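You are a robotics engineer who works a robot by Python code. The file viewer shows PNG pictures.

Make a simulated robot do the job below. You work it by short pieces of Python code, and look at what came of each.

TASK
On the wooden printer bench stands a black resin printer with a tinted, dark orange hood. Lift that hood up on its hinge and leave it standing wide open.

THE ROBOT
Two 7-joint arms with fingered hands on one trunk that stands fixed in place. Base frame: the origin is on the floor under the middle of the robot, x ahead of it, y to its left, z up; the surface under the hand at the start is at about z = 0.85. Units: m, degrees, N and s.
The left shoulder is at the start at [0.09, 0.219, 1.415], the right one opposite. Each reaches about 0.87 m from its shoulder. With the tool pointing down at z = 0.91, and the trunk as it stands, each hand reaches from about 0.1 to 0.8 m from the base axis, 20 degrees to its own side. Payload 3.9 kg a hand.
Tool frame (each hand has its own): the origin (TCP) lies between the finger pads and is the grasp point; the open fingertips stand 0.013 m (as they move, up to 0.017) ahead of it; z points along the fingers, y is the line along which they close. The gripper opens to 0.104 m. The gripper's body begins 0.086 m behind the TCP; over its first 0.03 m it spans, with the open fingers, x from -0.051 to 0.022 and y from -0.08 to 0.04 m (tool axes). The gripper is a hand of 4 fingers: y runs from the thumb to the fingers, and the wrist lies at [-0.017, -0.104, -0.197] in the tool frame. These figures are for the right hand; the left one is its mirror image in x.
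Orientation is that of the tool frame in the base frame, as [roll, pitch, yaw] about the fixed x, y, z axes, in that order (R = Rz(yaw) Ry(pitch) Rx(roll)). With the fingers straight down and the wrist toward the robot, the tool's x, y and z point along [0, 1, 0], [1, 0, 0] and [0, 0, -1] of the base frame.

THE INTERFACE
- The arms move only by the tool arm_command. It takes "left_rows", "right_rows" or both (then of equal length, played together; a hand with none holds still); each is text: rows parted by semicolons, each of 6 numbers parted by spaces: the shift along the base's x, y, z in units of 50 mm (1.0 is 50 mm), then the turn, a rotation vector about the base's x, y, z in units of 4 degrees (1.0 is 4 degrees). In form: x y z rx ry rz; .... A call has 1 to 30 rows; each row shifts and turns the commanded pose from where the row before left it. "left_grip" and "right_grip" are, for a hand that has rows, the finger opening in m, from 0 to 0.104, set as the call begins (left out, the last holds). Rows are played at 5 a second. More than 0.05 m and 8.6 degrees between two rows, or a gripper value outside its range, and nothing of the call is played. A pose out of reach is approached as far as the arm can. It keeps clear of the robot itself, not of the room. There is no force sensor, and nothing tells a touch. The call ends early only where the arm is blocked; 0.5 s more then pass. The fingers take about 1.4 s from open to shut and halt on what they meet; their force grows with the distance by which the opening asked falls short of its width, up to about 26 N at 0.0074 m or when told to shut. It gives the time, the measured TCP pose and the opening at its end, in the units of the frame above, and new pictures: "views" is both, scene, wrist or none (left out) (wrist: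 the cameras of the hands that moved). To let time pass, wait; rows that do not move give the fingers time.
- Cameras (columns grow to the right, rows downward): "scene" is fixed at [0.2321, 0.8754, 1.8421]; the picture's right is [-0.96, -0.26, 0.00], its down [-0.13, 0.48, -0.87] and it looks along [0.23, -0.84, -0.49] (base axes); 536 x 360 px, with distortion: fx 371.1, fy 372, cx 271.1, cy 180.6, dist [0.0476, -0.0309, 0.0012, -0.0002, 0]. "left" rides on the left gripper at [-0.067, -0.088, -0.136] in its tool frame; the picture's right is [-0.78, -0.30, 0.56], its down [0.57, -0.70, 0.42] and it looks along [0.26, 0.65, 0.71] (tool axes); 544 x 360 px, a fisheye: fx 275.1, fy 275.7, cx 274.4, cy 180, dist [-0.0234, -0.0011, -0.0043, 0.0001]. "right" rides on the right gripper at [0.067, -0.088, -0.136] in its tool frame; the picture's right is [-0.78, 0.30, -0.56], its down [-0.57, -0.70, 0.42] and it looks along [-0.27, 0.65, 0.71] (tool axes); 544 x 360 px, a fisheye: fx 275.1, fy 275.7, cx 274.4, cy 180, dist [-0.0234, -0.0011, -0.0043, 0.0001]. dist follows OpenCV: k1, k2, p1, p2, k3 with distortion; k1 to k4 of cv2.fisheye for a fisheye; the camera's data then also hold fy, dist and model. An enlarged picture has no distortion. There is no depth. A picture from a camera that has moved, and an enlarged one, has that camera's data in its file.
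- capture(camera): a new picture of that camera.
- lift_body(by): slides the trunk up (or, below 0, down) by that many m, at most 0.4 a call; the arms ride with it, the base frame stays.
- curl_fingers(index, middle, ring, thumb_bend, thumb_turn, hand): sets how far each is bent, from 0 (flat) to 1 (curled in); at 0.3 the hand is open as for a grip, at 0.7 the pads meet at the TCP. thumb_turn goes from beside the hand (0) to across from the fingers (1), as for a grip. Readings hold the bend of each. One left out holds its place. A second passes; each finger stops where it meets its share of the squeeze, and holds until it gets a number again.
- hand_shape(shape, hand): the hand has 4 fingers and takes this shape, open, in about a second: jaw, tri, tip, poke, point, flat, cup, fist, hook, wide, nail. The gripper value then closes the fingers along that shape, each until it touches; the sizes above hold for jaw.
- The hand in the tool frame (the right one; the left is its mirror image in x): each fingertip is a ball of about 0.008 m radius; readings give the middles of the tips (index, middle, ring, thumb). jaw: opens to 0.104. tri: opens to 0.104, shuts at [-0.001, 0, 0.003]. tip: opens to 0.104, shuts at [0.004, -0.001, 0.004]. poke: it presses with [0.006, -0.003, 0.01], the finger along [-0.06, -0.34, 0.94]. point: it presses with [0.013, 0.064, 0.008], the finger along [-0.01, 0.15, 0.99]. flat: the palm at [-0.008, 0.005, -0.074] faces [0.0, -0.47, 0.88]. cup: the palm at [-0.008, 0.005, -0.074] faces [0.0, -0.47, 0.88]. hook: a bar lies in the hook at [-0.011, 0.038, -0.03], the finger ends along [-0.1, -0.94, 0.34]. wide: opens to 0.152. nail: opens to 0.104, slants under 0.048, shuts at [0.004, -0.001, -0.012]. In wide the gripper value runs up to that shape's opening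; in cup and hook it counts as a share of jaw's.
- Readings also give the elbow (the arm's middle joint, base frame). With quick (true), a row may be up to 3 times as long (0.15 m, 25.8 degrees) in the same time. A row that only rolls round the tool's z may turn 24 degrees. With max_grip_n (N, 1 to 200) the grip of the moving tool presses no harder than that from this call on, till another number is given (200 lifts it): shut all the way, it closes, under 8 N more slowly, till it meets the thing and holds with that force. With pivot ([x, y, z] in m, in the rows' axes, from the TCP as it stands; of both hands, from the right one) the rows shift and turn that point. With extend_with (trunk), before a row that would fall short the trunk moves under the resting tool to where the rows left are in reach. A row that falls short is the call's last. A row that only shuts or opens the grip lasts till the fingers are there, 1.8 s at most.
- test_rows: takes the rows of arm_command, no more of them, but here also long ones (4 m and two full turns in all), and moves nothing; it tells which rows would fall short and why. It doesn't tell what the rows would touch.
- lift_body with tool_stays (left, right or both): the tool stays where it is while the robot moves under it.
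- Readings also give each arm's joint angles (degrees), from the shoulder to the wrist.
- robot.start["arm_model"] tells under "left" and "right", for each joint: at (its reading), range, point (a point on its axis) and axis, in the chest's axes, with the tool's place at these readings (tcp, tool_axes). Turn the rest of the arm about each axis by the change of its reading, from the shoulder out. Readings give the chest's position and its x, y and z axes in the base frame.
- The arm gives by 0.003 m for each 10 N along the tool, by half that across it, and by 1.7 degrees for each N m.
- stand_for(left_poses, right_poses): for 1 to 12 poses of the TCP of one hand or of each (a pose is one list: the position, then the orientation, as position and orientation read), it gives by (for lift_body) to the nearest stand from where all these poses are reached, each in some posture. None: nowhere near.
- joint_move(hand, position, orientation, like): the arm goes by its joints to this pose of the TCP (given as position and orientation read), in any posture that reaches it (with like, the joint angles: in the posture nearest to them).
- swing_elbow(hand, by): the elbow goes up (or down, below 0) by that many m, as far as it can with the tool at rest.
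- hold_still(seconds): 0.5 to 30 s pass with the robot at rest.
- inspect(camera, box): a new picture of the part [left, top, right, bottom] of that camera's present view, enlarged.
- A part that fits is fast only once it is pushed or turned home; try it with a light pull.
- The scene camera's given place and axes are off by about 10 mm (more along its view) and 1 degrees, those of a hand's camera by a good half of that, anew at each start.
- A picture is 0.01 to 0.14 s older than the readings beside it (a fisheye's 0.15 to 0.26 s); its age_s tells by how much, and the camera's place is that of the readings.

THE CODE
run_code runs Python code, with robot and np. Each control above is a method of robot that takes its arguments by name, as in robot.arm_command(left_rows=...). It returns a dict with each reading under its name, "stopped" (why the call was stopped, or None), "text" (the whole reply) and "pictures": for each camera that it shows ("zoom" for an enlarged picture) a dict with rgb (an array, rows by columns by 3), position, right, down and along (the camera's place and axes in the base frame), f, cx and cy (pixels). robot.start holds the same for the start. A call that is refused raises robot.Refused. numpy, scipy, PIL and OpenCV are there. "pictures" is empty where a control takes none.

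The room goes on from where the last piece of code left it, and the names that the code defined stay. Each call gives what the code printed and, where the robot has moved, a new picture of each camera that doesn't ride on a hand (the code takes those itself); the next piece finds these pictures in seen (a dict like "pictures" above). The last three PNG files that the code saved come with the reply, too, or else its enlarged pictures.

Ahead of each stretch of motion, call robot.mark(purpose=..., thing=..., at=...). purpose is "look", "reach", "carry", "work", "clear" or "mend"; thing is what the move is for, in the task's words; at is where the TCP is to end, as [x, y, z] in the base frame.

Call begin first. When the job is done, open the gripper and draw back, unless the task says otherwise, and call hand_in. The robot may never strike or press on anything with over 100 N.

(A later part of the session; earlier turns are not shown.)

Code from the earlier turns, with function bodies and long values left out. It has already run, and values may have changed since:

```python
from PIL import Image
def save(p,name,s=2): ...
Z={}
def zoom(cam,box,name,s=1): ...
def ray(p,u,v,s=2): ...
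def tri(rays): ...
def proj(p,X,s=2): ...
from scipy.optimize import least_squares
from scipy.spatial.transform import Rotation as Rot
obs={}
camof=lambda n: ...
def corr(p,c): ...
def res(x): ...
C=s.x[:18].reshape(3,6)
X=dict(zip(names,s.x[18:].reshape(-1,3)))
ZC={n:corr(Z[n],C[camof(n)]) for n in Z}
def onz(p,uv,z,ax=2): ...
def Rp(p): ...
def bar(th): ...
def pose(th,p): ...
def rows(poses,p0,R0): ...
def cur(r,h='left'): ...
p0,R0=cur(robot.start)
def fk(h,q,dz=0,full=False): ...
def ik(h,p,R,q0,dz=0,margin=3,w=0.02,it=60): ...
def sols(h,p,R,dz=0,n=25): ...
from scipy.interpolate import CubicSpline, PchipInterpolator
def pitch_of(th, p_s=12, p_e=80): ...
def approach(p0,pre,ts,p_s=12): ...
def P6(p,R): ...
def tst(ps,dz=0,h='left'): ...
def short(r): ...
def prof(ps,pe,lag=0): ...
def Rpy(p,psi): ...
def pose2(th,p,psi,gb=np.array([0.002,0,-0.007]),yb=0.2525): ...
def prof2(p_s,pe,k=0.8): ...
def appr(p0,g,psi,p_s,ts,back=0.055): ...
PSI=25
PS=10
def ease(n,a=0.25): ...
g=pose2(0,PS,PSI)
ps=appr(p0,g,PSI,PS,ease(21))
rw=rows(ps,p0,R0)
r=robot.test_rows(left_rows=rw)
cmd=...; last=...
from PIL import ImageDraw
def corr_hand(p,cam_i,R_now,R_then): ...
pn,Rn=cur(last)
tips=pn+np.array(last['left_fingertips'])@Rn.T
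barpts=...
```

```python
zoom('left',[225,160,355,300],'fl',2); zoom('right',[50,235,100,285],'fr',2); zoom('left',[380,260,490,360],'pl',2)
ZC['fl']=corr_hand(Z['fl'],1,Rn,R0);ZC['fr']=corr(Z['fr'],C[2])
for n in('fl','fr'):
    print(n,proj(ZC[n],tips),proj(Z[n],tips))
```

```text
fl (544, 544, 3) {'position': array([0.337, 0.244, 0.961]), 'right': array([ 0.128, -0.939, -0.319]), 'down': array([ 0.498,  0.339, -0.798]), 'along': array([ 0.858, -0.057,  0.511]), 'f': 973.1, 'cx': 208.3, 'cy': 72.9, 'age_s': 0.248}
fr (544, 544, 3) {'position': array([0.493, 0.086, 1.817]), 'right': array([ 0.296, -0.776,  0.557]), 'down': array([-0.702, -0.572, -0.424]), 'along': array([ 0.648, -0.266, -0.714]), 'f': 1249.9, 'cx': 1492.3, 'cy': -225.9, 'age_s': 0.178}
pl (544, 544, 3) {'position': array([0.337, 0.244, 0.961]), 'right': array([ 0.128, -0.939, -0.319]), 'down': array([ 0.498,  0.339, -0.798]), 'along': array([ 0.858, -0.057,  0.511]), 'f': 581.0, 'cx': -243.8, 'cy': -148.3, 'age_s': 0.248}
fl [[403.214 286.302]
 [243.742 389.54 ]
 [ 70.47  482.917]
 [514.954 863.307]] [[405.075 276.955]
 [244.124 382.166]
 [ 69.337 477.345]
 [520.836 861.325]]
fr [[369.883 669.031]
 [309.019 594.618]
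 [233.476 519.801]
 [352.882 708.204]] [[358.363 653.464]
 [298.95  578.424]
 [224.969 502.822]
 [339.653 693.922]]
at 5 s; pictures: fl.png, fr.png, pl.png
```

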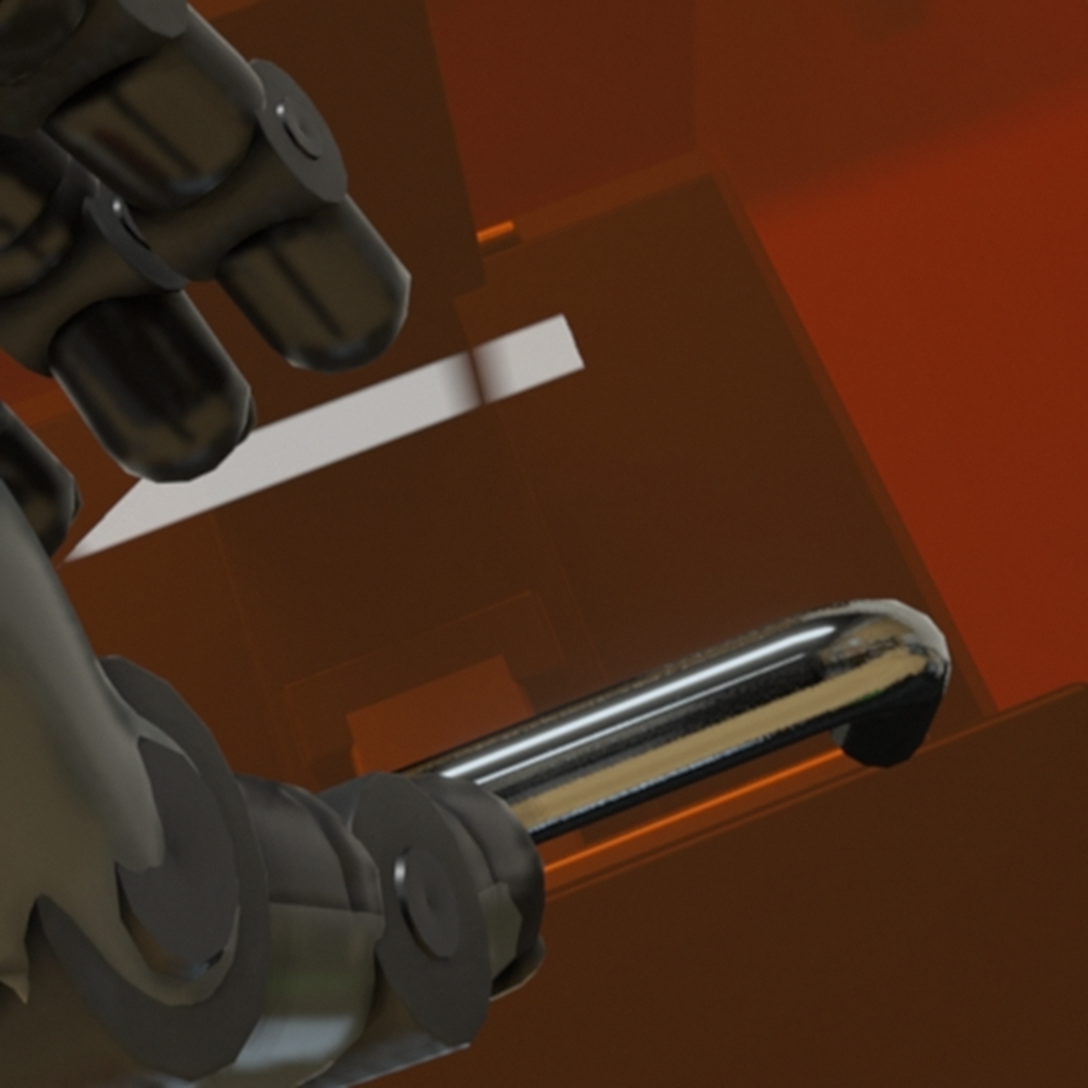

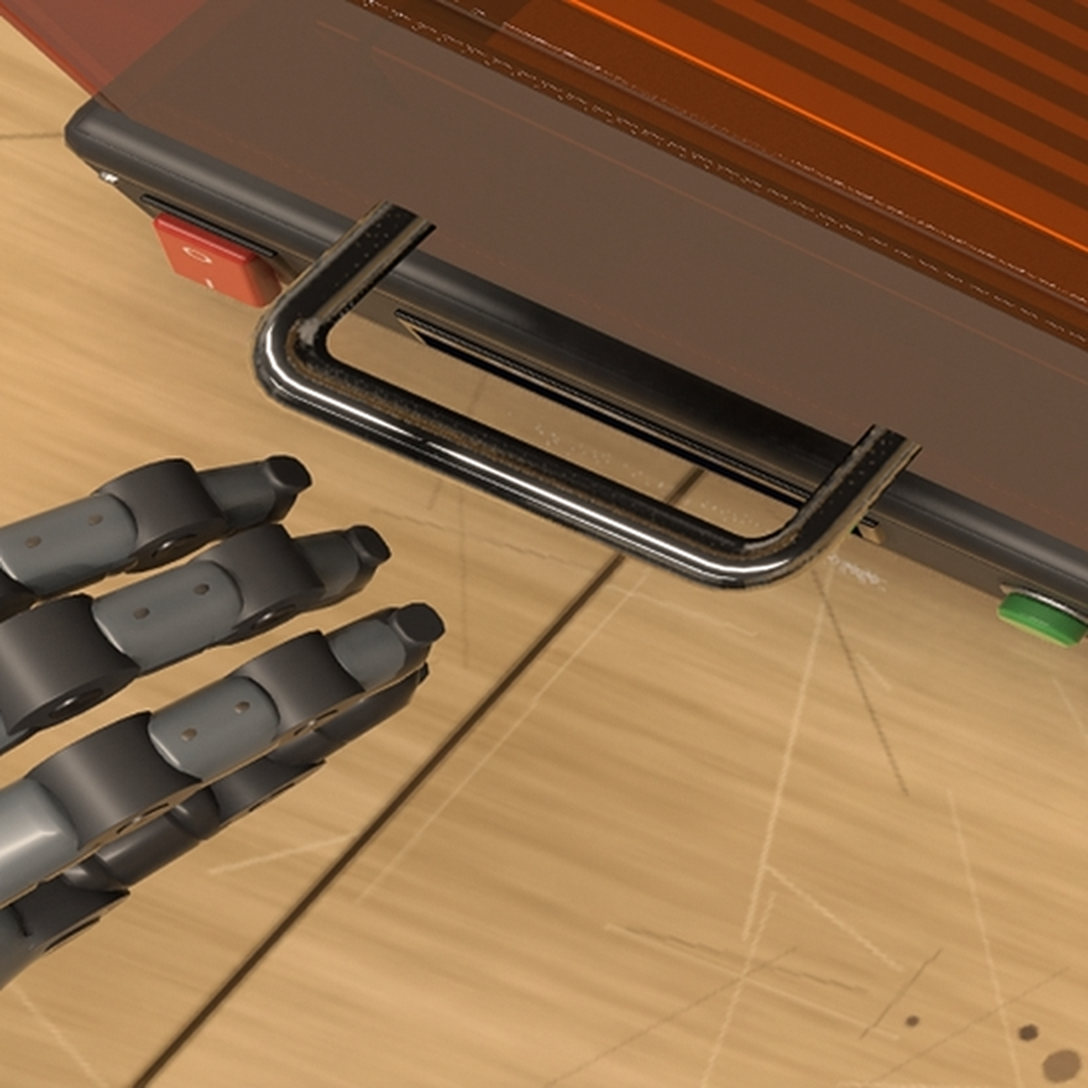

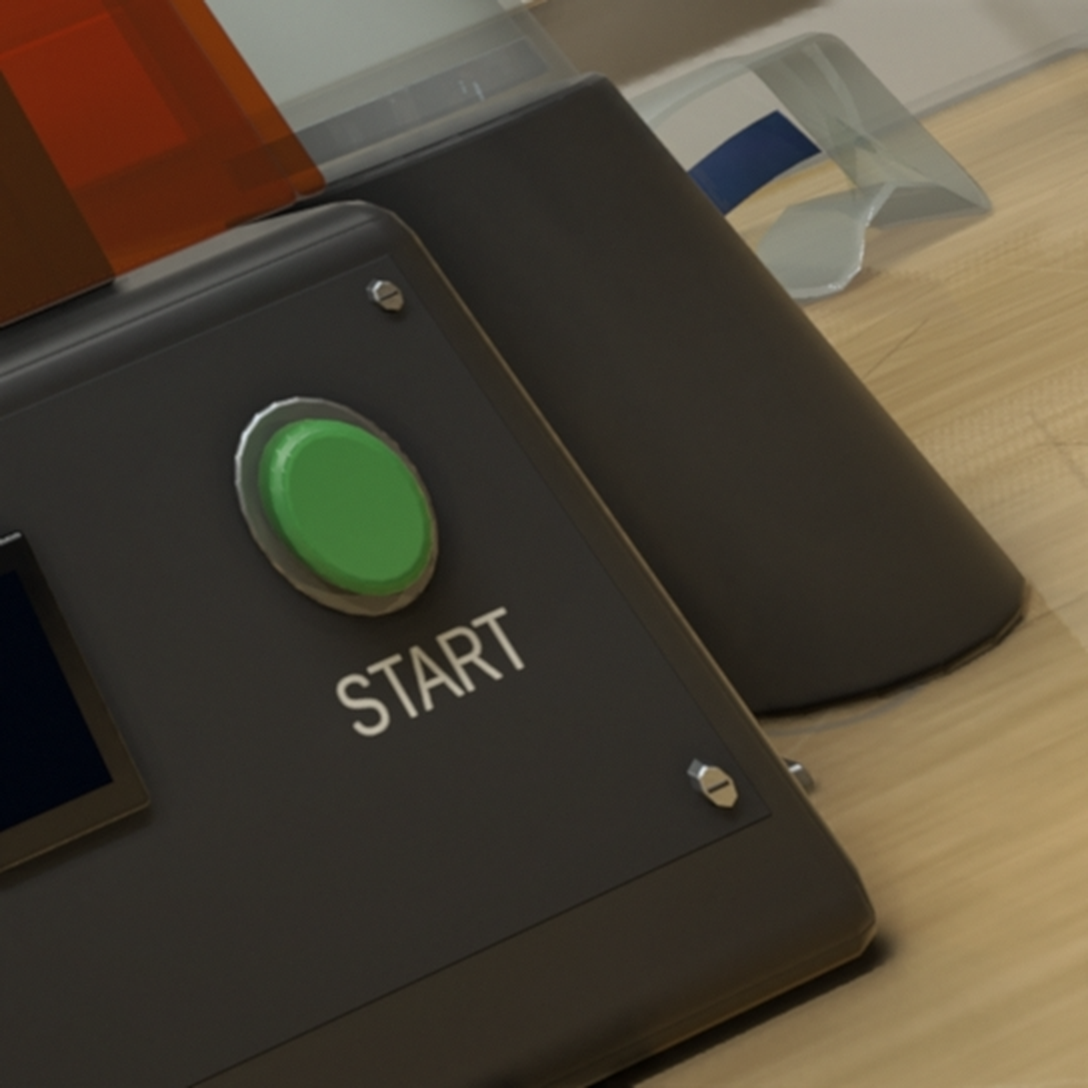

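```python
r=robot.capture(camera='left');print(r['text']);print(r['pictures']['left']['position'],last['pictures']['left']['position'])
print('cmd',cmd[0],np.degrees(Rot.from_matrix(Rn@cmd[1].T).as_rotvec()))
obs['attR']+= [('fl',(880,722),6),('fr',(894,440),4)]
obs['attL']+= [('fr',(405,214),4)]
obs['green']+=[('pl',(357,511),4)]
obs['screwRT']+=[('pl',(388,297),2)]
obs['screwRB']+=[('pl',(716,786),2)]
names=list(obs)
HR={n:(Rn if n in('fl','pl','gl') else R0) for n in Z}
def cc(n,Cm):
    c=Cm[camof(n)]
    if n[1]=='l':
        M=HR[n]@R0.T;c=np.r_[M@c[:3],M@c[3:]]
    return corr(Z[n],c)
known=[('fl',(332,295),tips[0],12),('fl',(172,402),tips[1],12),('fr',(403,641),tips[0],7),('fr',(347,563),tips[1],7),('fr',(271,491),tips[2],7)]
barobs=[('hs',(510,480)),('hs',(610,260)),('hl',(380,555)),('hl',(660,393)),('hr',(440,483)),('hr',(690,596)),('fl',(520,786)),('fl',(800,672)),('fr',(400,416)),('fr',(660,537))]
def res2(x):
    Cm=x[:18].reshape(3,6);bx,bz=x[18:20];Xp=x[20:].reshape(-1,3);r=[]
    cams={n:cc(n,Cm) for n in Z}
    for i,k in enumerate(names):
        for n,uv,sg in obs[k]: r+=list((proj(cams[n],Xp[i])[0]-uv)/sg)
    for n,uv,pt,sg in known: r+=list((proj(cams[n],pt)[0]-uv)/sg)
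    for n,uv in barobs:
        o,d=ray(cams[n],*uv);nn=np.cross(d,[0,1,0]);nn/=np.linalg.norm(nn);r.append(nn@(np.array([bx,0,bz])-o)/0.001)
    r+=list(Cm[0,:3]/0.007)+list(Cm[0,3:]/np.radians(.6))
    for j in(1,2): r+=list(Cm[j,:3]/0.004)+list(Cm[j,3:]/np.radians(.35))
    i=names.index
    r+=[(Xp[i('hingeL'),2]-Xp[i('hingeR'),2])/0.0005,(Xp[i('attL'),2]-Xp[i('attR'),2])/0.0005,(Xp[i('spot'),2]-0.85)/0.01,(bz-Xp[i('attR'),2])/0.001]
    return np.array(r)
s2=least_squares(res2,np.r_[C.ravel(),0.548,1.0135,np.array([X[k] for k in names]).ravel()],loss='soft_l1')
C2=s2.x[:18].reshape(3,6);X2=dict(zip(names,s2.x[20:].reshape(-1,3)))
np.set_printoptions(precision=4)
print(s2.cost,C2[:,:3],np.degrees(C2[:,3:]),'bar',s2.x[18:20])
for k in names:print(k,X2[k])
for n,uv,pt,sg in known:print(n,proj(cc(n,C2),pt)[0]-uv)
for n,uv in [('ss',(771,270)),('ss',(0,612)),('sr',(0,158)),('sr',(780,830)),('sl',(445,800)),('sl',(1087,180))]:print(n,onz(cc(n,C2),uv,X2['shelfback'][2]))
```

```text
taken
[0.337 0.244 0.961] [0.337 0.244 0.961]
cmd [0.499 0.248 1.022] [-0.207  0.007  0.272]
25.635199243198226 [[-0.006  -0.0013 -0.0033]
 [ 0.0005 -0.0044 -0.001 ]
 [ 0.003   0.0001 -0.0082]] [[-0.1036 -0.0374 -0.1593]
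 [ 0.0948  0.3913 -0.1417]
 [ 0.4018  0.7867 -0.9463]] bar [0.5422 1.0069]
hingeL [0.8706 0.3086 1.2342]
hingeR [0.8699 0.1983 1.2341]
tfr [0.5792 0.119  1.2403]
trl [0.857  0.3858 1.2375]
attL [0.5784 0.3085 1.0073]
attR [0.5786 0.1979 1.0071]
green [0.562  0.1525 0.9118]
screwRT [0.568  0.1268 0.9335]
screwRB [0.5678 0.1271 0.8698]
screwLT [0.5677 0.3799 0.9335]
spot [0.4525 0.1034 0.8469]
spot2 [0.479  0.0814 0.8465]
spot4 [0.4829 0.0939 0.8468]
platL [0.6298 0.3219 1.0143]
platR [0.6301 0.1841 1.0142]
mast [0.9675 0.0495 1.6196]
shelfback [ 1.0781 -0.0904  1.5577]
vaseTop [0.9753 0.2227 1.6751]
fl [27.212  -1.6698]
fl [27.7949 -3.378 ]
fr [-1.5229 -3.5093]
fr [-6.9751  0.5152]
fr [-7.0711 -1.8944]
ss [ 0.8848 -0.0927  1.5577]
ss [0.8859 0.3804 1.5577]
sr [0.8843 0.3286 1.5577]
sr [ 0.8712 -0.035   1.5577]
sl [0.8909 0.6811 1.5577]
sl [0.872  0.1291 1.5577]
at 5 s; pictures: none, as the robot has not moved
```

```python
H=np.array([0.8703,0.2535,1.2342]); B0=np.array([0.5425,0.2532,1.0070])
GB=np.array([0.002,0,-0.006]); YB=0.247
g=pose2(0,PS,PSI,GB,YB)
off=cmd[0]-pn     # commanded minus measured
print(g[0],off)
ps=[(cmd[0]+(g[0]+off-cmd[0])*t,g[1]) for t in ease(5,0.4)]
f=prof2(PS,62,0.8)
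arc=[(pose2(th,float(f(th)),PSI,GB,YB)[0]+off,pose2(th,float(f(th)),PSI,GB,YB)[1]) for th in np.linspace(5,105,21)]
print(robot.test_rows(left_rows=rows(ps+arc,*cmd))['text'])
robot.mark(purpose='reach',thing='handle of the orange hood',at=[float(v) for v in g[0]])
last=robot.arm_command(left_rows=rows(ps,*cmd)); cmd=ps[-1]
def brief(r): print({k:r[k] for k in('stopped','clock','left_position','left_orientation','left_gripper_width','left_fingertips','left_joint angles','left_elbow','chest position')})
brief(last)
zoom('left',[200,140,360,300],'al',2); zoom('right',[50,230,100,280],'ar',2); zoom('scene',[195,295,265,360],'as',2)
```

```text
[0.547  0.2427 1.0062] [-0.0033 -0.0008  0.0009]
left hand would fall short: row 26 (row 26: joint 1, 2 at its end (1 is at the shoulder); short by 0.009 m and 0.0 degrees; another posture of the arm reaches the last pose; with extend_with the robot looks for a place from which the rows are in reach)
left fingertips at the last pose, as now bent (base frame): [[0.759, 0.232, 1.619], [0.764, 0.25, 1.613], [0.767, 0.27, 1.607], [0.711, 0.24, 1.59]]
{'stopped': None, 'clock': 6.1, 'left_position': [0.5442, 0.2409, 1.0073], 'left_orientation': [99.1, 4.4, 65.6], 'left_gripper_width': 0.0401, 'left_fingertips': [[-0.0088, 0.0275, 0.0039], [0.0112, 0.0277, 0.0028], [0.0324, 0.0287, 0.0], [0.0002, -0.0291, 0.0034]], 'left_joint angles': [23.1, 52.7, -81.7, 80.3, 73.7, 82.3, -12.7], 'left_elbow': [0.1819, 0.4271, 1.2267], 'chest position': [0.0022, 0.0009, 1.4009]}
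al (544, 544, 3) {'position': array([0.3801, 0.237 , 0.9468]), 'right': array([ 0.1278, -0.939 , -0.3194]), 'down': array([ 0.495 ,  0.3395, -0.7998]), 'along': array([ 0.8595, -0.0559,  0.5081]), 'f': 841.1, 'cx': 251.5, 'cy': 131.0, 'age_s': 0.229}
ar (544, 544, 3) {'position': array([0.4933, 0.0857, 1.8173]), 'right': array([ 0.2958, -0.7758,  0.5573]), 'down': array([-0.702 , -0.5723, -0.424 ]), 'along': array([ 0.6479, -0.2658, -0.7139]), 'f': 1272.7, 'cx': 1506.5, 'cy': -200.9, 'age_s': 0.193}
as (357, 536, 3) {'position': array([0.2321, 0.8754, 1.8421]), 'right': array([-0.9649, -0.2628,  0.    ]), 'down': array([-0.1296,  0.4759, -0.8699]), 'along': array([ 0.2286, -0.8393, -0.4932]), 'f': 2080.0, 'cx': 496.5, 'cy': -635.1, 'age_s': 0.064}
at 6 s; pictures: scene, al.png, ar.png, as.png
```

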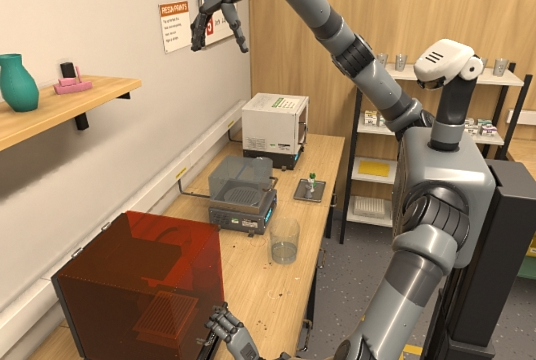

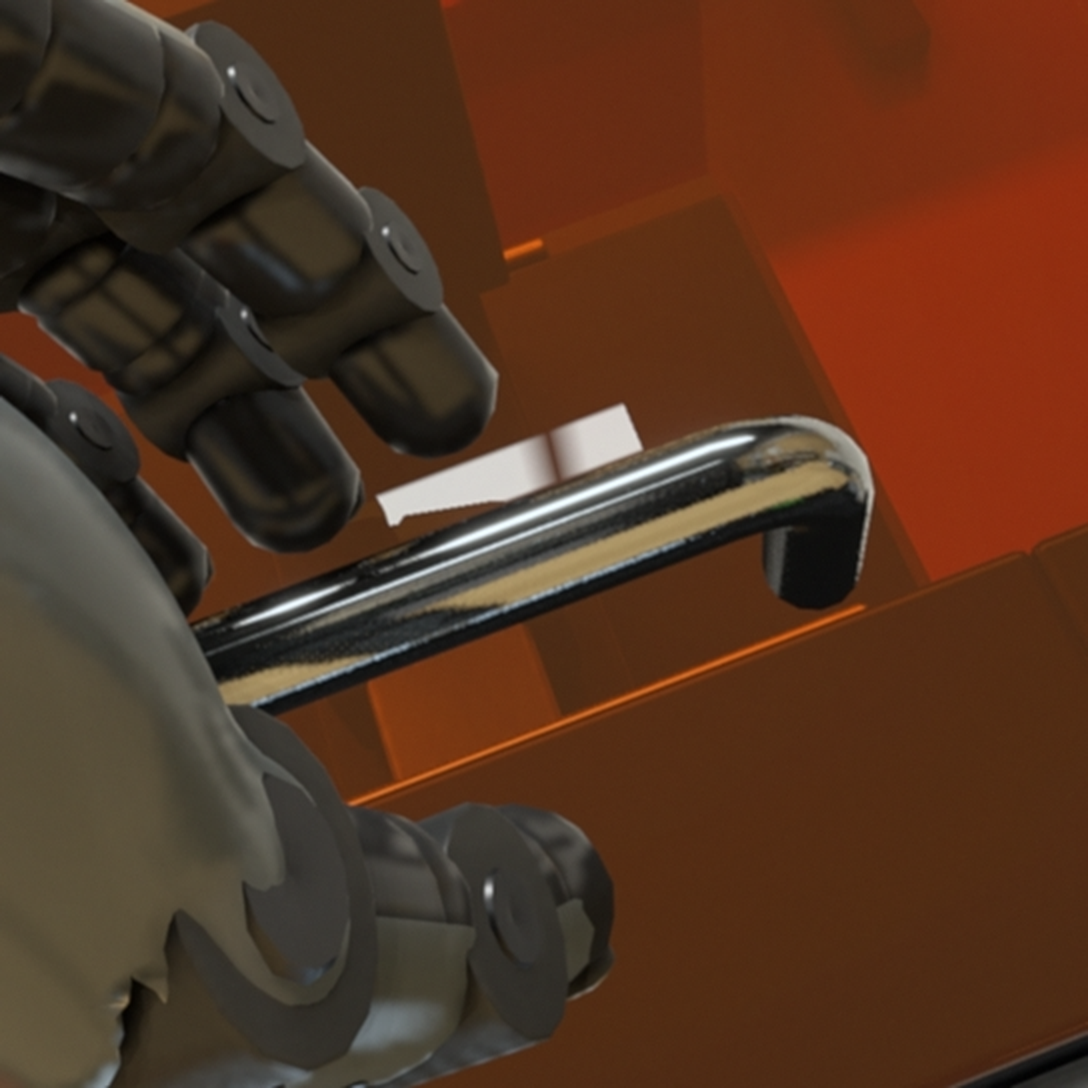

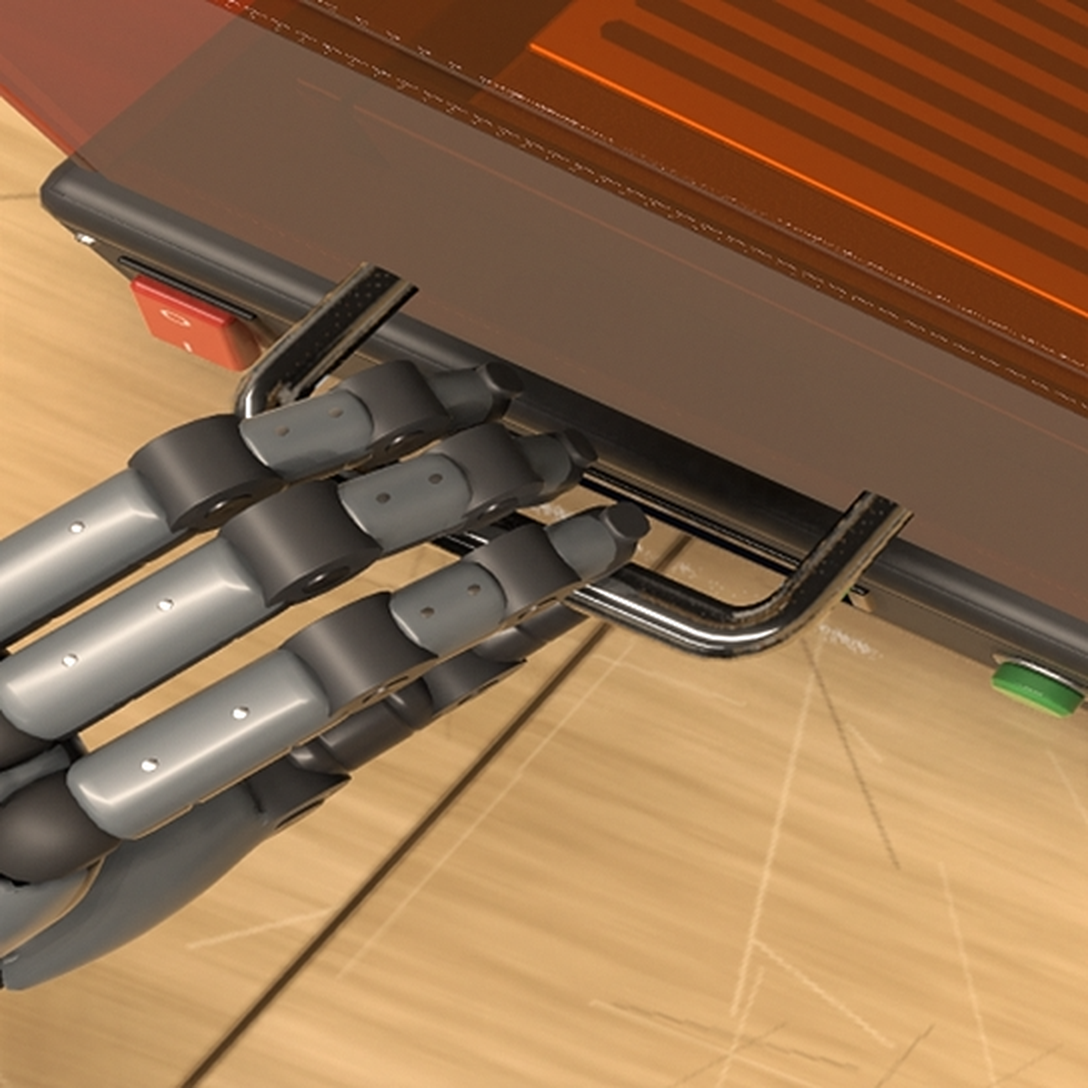

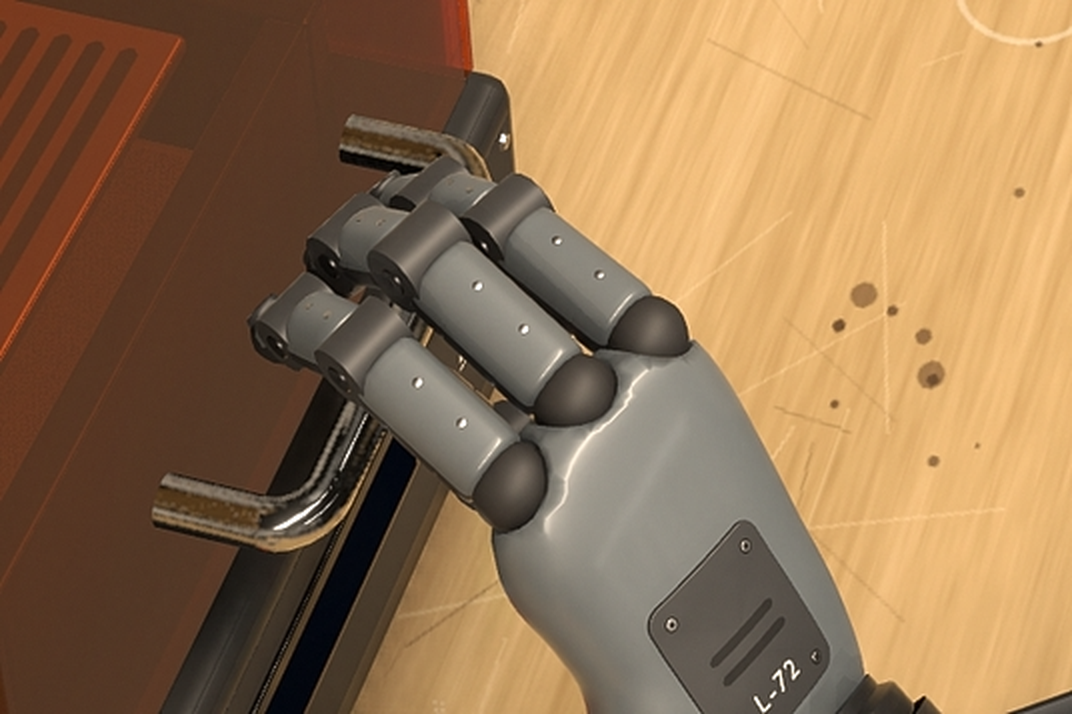

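```python
tgt=(g[0]+np.array([0,-0.001,0.0005]),g[1])
ps=[tgt]*4
last=robot.arm_command(left_rows=rows(ps,*cmd),left_grip=0.0); cmd=tgt
brief(last);print(cmd[0])
zoom('left',[200,140,360,300],'al',2); zoom('right',[50,230,100,280],'ar',2)
```

```text
{'stopped': None, 'clock': 7.4, 'left_position': [0.5475, 0.2423, 1.0072], 'left_orientation': [99.0, 4.3, 65.5], 'left_gripper_width': 0.0139, 'left_fingertips': [[-0.0085, 0.0151, 0.0035], [0.0107, 0.0141, 0.0039], [0.0303, 0.0108, 0.0004], [0.0005, -0.0151, 0.0029]], 'left_joint angles': [23.3, 52.4, -81.5, 79.8, 73.8, 82.0, -12.5], 'left_elbow': [0.1815, 0.4265, 1.2264], 'chest position': [0.0021, 0.0009, 1.4009]}
[0.547  0.2417 1.0067]
al (544, 544, 3) {'position': array([0.3838, 0.2378, 0.9478]), 'right': array([ 0.1278, -0.9385, -0.3208]), 'down': array([ 0.4948,  0.3407, -0.7994]), 'along': array([ 0.8596, -0.0567,  0.5079]), 'f': 841.1, 'cx': 251.5, 'cy': 131.0, 'age_s': 0.223}
ar (544, 544, 3) {'position': array([0.4932, 0.0846, 1.8158]), 'right': array([ 0.2951, -0.7762,  0.5571]), 'down': array([-0.7019, -0.5718, -0.4248]), 'along': array([ 0.6483, -0.2656, -0.7136]), 'f': 1272.7, 'cx': 1506.5, 'cy': -200.9, 'age_s': 0.187}
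at 8 s; pictures: scene, al.png, ar.png
```

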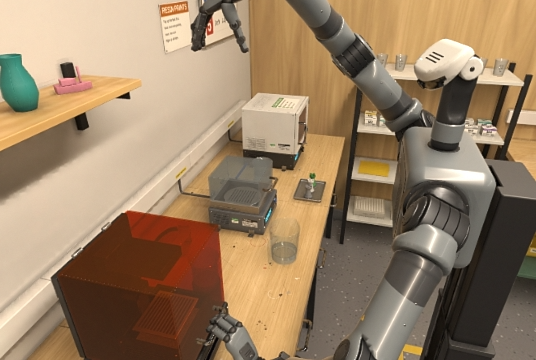

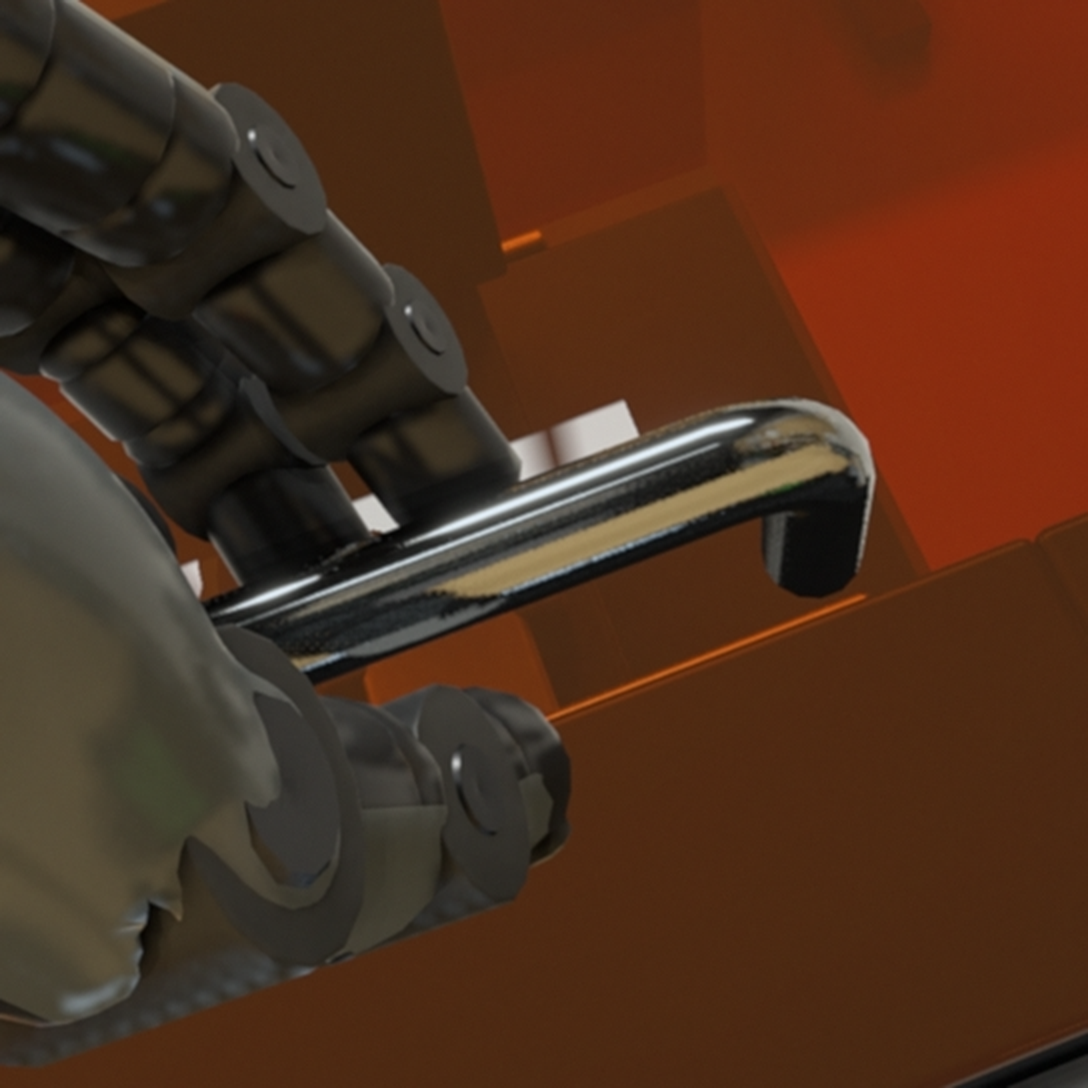

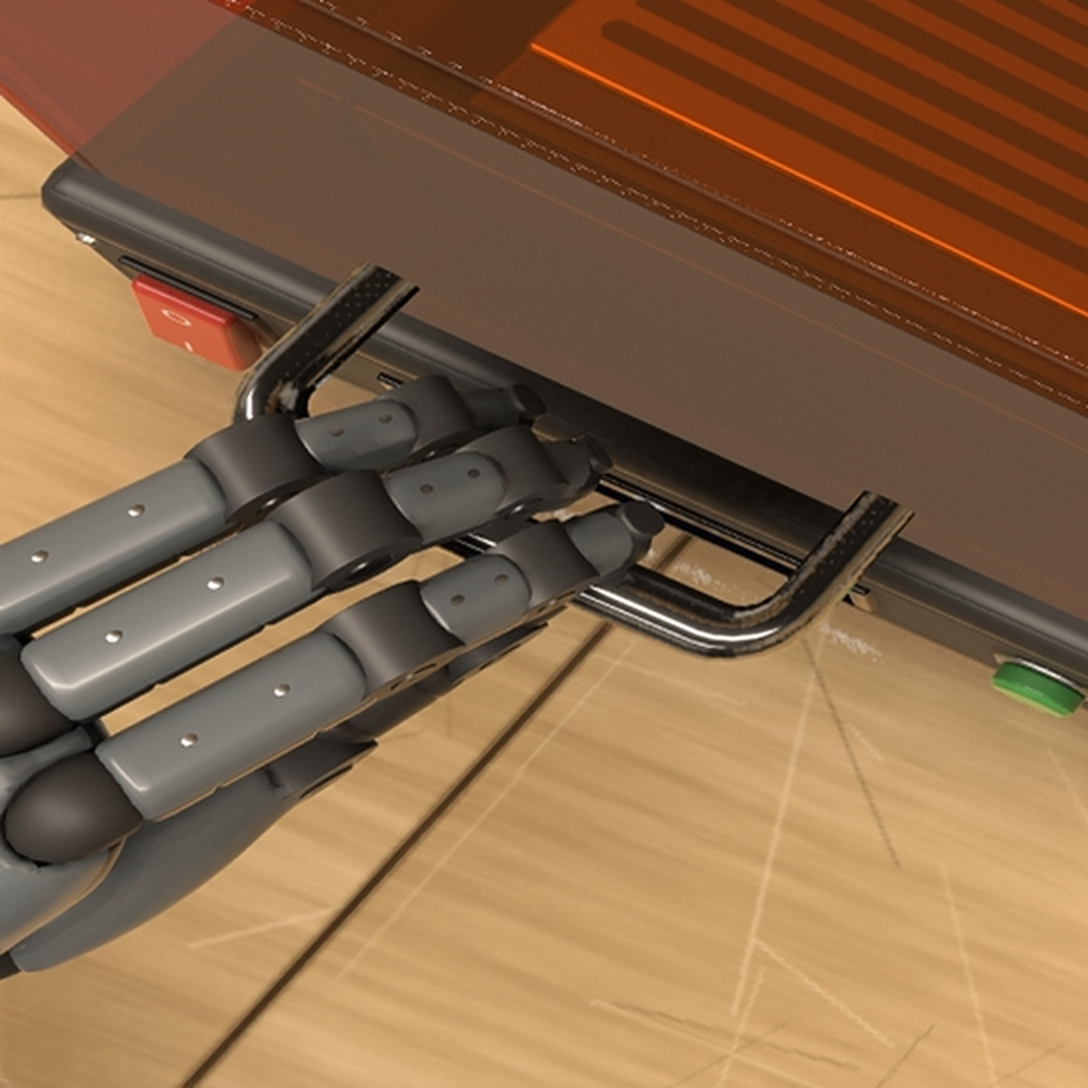

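```python
zoom('left',[200,140,360,300],'al',2)
r=robot.test_rows(left_rows='0 0 0 0 0 0');print(r['text'])
```

```text
al (544, 544, 3) {'position': array([0.3835, 0.2378, 0.948 ]), 'right': array([ 0.1278, -0.9384, -0.321 ]), 'down': array([ 0.4947,  0.3409, -0.7994]), 'along': array([ 0.8596, -0.0567,  0.5077]), 'f': 841.1, 'cx': 251.5, 'cy': 131.0, 'age_s': 0.223}
every row is in reach
left fingertips at the last pose, as now bent (base frame): [[0.551, 0.232, 1.021], [0.558, 0.25, 1.016], [0.563, 0.268, 1.01], [0.549, 0.24, 0.995]]
at 8 s; pictures: scene, al.png
```

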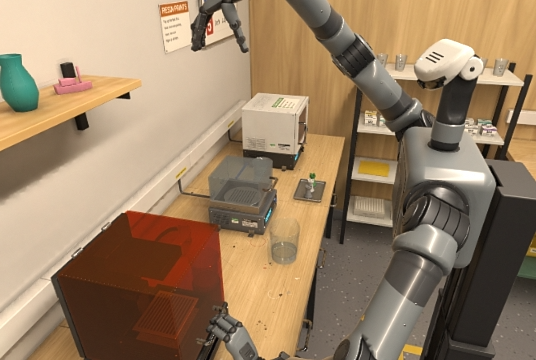

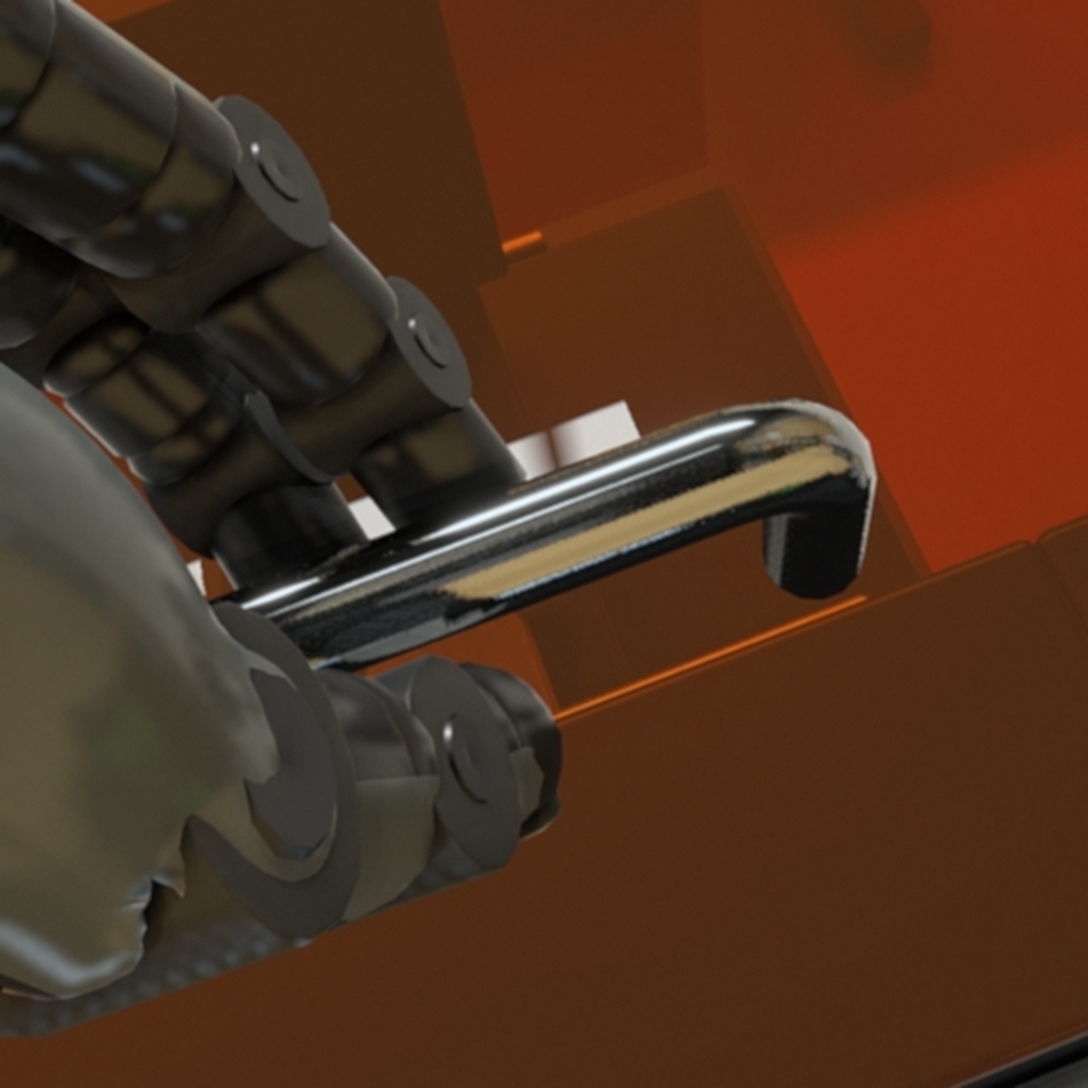

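```python
b0=B0.copy();b0[1]=YB
GB=cmd[1].T@(b0-cmd[0]);print(GB)
f=prof2(PS,62,0.85)
def arcpose(th,gb=None): return pose2(th,float(f(th)),PSI,GB if gb is None else gb,YB)
print(short(robot.test_rows(left_rows=rows([arcpose(t) for t in np.linspace(4,100,25)],*cmd))))
ps=[cmd]+[arcpose(15*t) for t in ease(7,0.4)]
robot.mark(purpose='work',thing='orange hood of the resin printer',at=[float(v) for v in arcpose(100)[0]])
last=robot.arm_command(left_rows=rows(ps,*cmd)); cmd=ps[-1]
brief(last);print(cmd[0],P6(*cmd))
zoom('left',[200,140,360,300],'al',2); zoom('right',[0,90,210,300],'ar',2)
```

```text
[ 0.0029 -0.0005 -0.0063]
every row is in reach
{'stopped': None, 'clock': 9.8, 'left_position': [0.5021, 0.2402, 1.0954], 'left_orientation': [111.1, 9.8, 67.0], 'left_gripper_width': 0.0024, 'left_fingertips': [[-0.0075, 0.0125, 0.0042], [0.011, 0.0057, 0.0022], [0.03, 0.0065, 0.0007], [0.0001, -0.0057, 0.0025]], 'left_joint angles': [21.2, 80.1, -77.7, 120.1, 87.9, 68.1, -22.7], 'left_elbow': [0.1436, 0.4998, 1.3361], 'chest position': [0.0014, 0.0001, 1.4011]}
[0.4992 0.2417 1.0983] [0.49920442260837444, 0.2416516748554825, 1.0982706057496427, 111.09904688011903, 9.528947561125214, 66.77856555831943]
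al (544, 544, 3) {'position': array([0.3273, 0.2371, 1.073 ]), 'right': array([ 0.0507, -0.9393, -0.3394]), 'down': array([ 0.3003,  0.3384, -0.8918]), 'along': array([ 0.9525, -0.0567,  0.2992]), 'f': 841.1, 'cx': 251.5, 'cy': 131.0, 'age_s': 0.225}
ar (544, 544, 3) {'position': array([0.4958, 0.0859, 1.8148]), 'right': array([ 0.2977, -0.7764,  0.5555]), 'down': array([-0.703 , -0.572 , -0.4226]), 'along': array([ 0.6459, -0.2647, -0.7162]), 'f': 198.6, 'cx': 425.6, 'cy': 118.0, 'age_s': 0.189}
at 10 s; pictures: scene, al.png, ar.png
```

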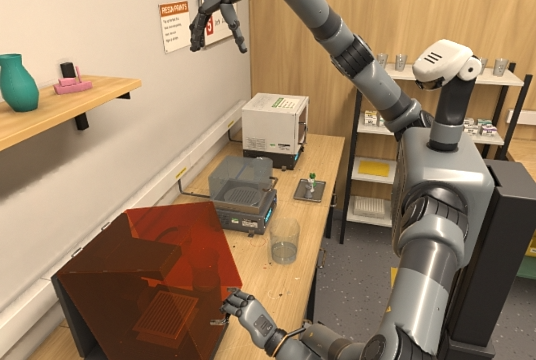

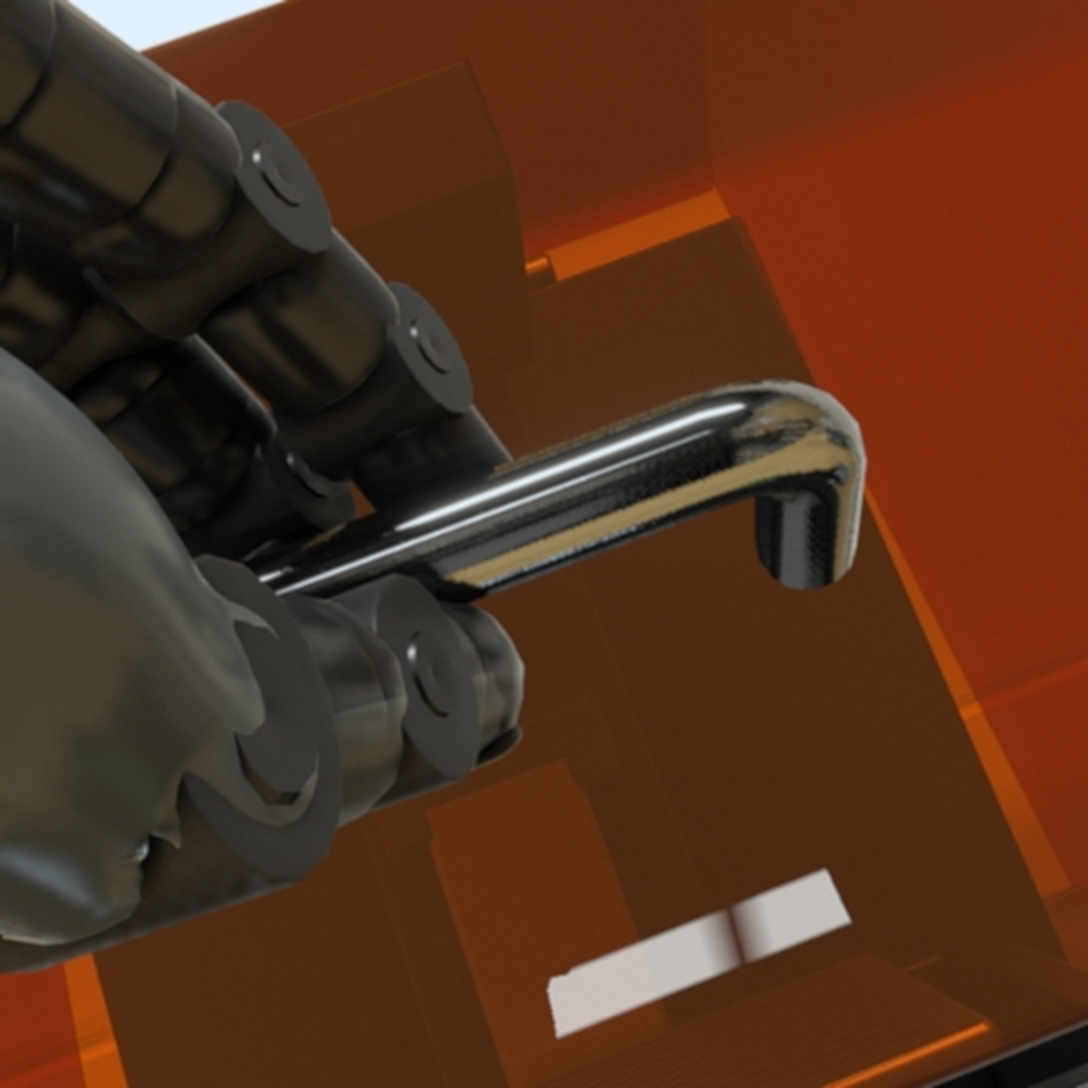

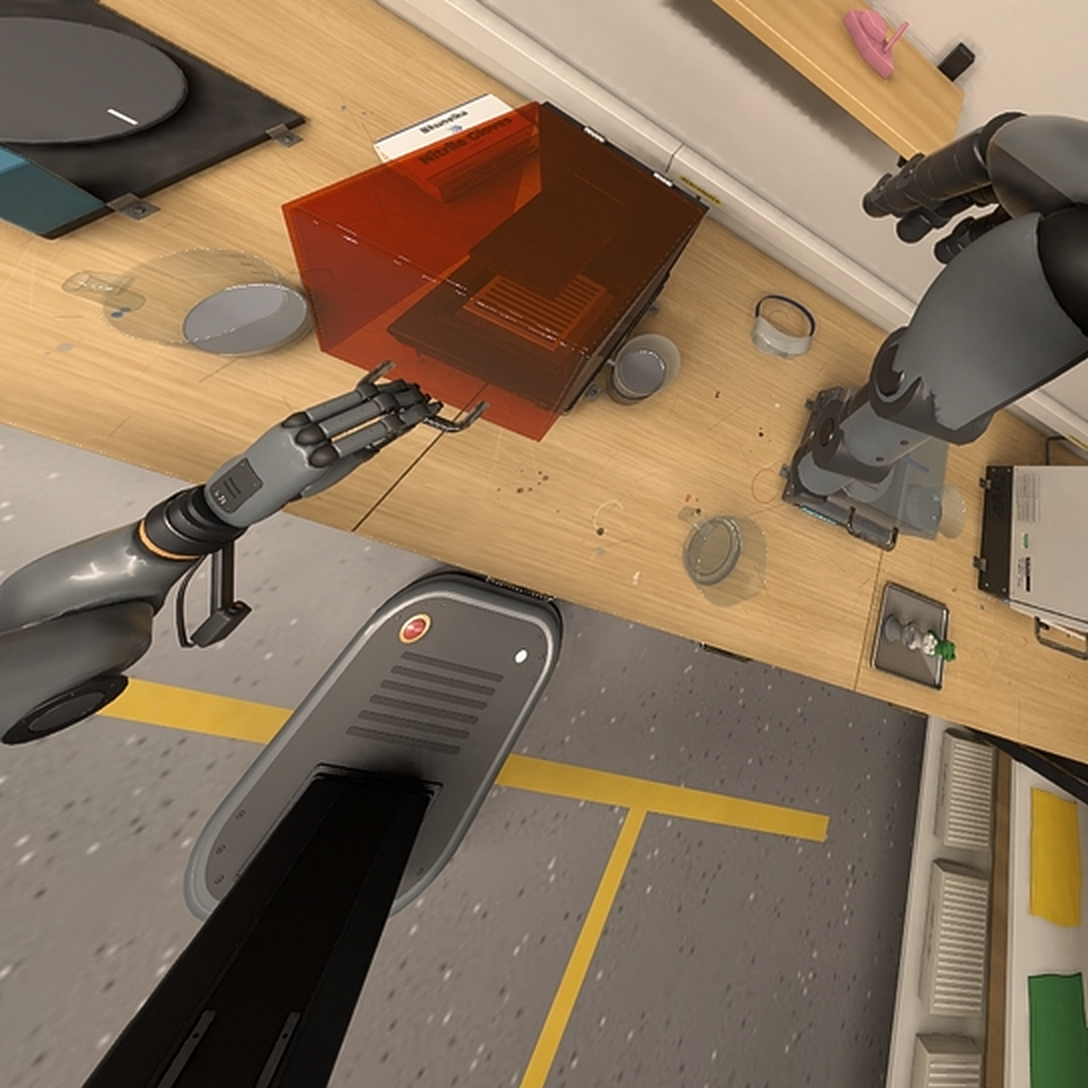

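```python
ps=[arcpose(15+70*t) for t in ease(26,0.2)]
rw=rows(ps,*cmd)
r=robot.test_rows(left_rows=rw);print(short(r))
if 'every row' in r['text']:
    last=robot.arm_command(left_rows=rw); cmd=ps[-1]
    brief(last);print(P6(*cmd))
    zoom('left',[200,140,360,300],'al',2); save(robot.capture(camera='right')['pictures']['right'],'right.png'); save(robot.capture(camera='scene')['pictures']['scene'],'scene.png')
```

```text
every row is in reach
{'stopped': None, 'clock': 17.7, 'left_position': [0.6233, 0.2409, 1.5347], 'left_orientation': [148.8, 21.6, 77.5], 'left_gripper_width': 0.0033, 'left_fingertips': [[-0.0086, 0.012, 0.0035], [0.011, 0.0031, 0.0006], [0.0298, 0.0047, 0.0016], [-0.0011, -0.0031, 0.0012]], 'left_joint angles': [-42.4, 120.8, 65.3, 108.5, 94.6, -31.3, 51.9], 'left_elbow': [0.1293, 0.4656, 1.5459], 'chest position': [0.003, 0.0004, 1.4015]}
[0.6180086399514544, 0.2416516748554825, 1.537247730900605, 148.57205549525167, 21.69754665590666, 77.26958115422921]
al (544, 544, 3) {'position': array([0.4724, 0.2375, 1.625 ]), 'right': array([-0.1725, -0.9379, -0.301 ]), 'down': array([-0.3136,  0.3419, -0.8859]), 'along': array([ 0.9337, -0.0583, -0.353 ]), 'f': 841.1, 'cx': 251.5, 'cy': 131.0, 'age_s': 0.239}
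at 18 s; pictures: scene, al.png, right.png, scene.png
```

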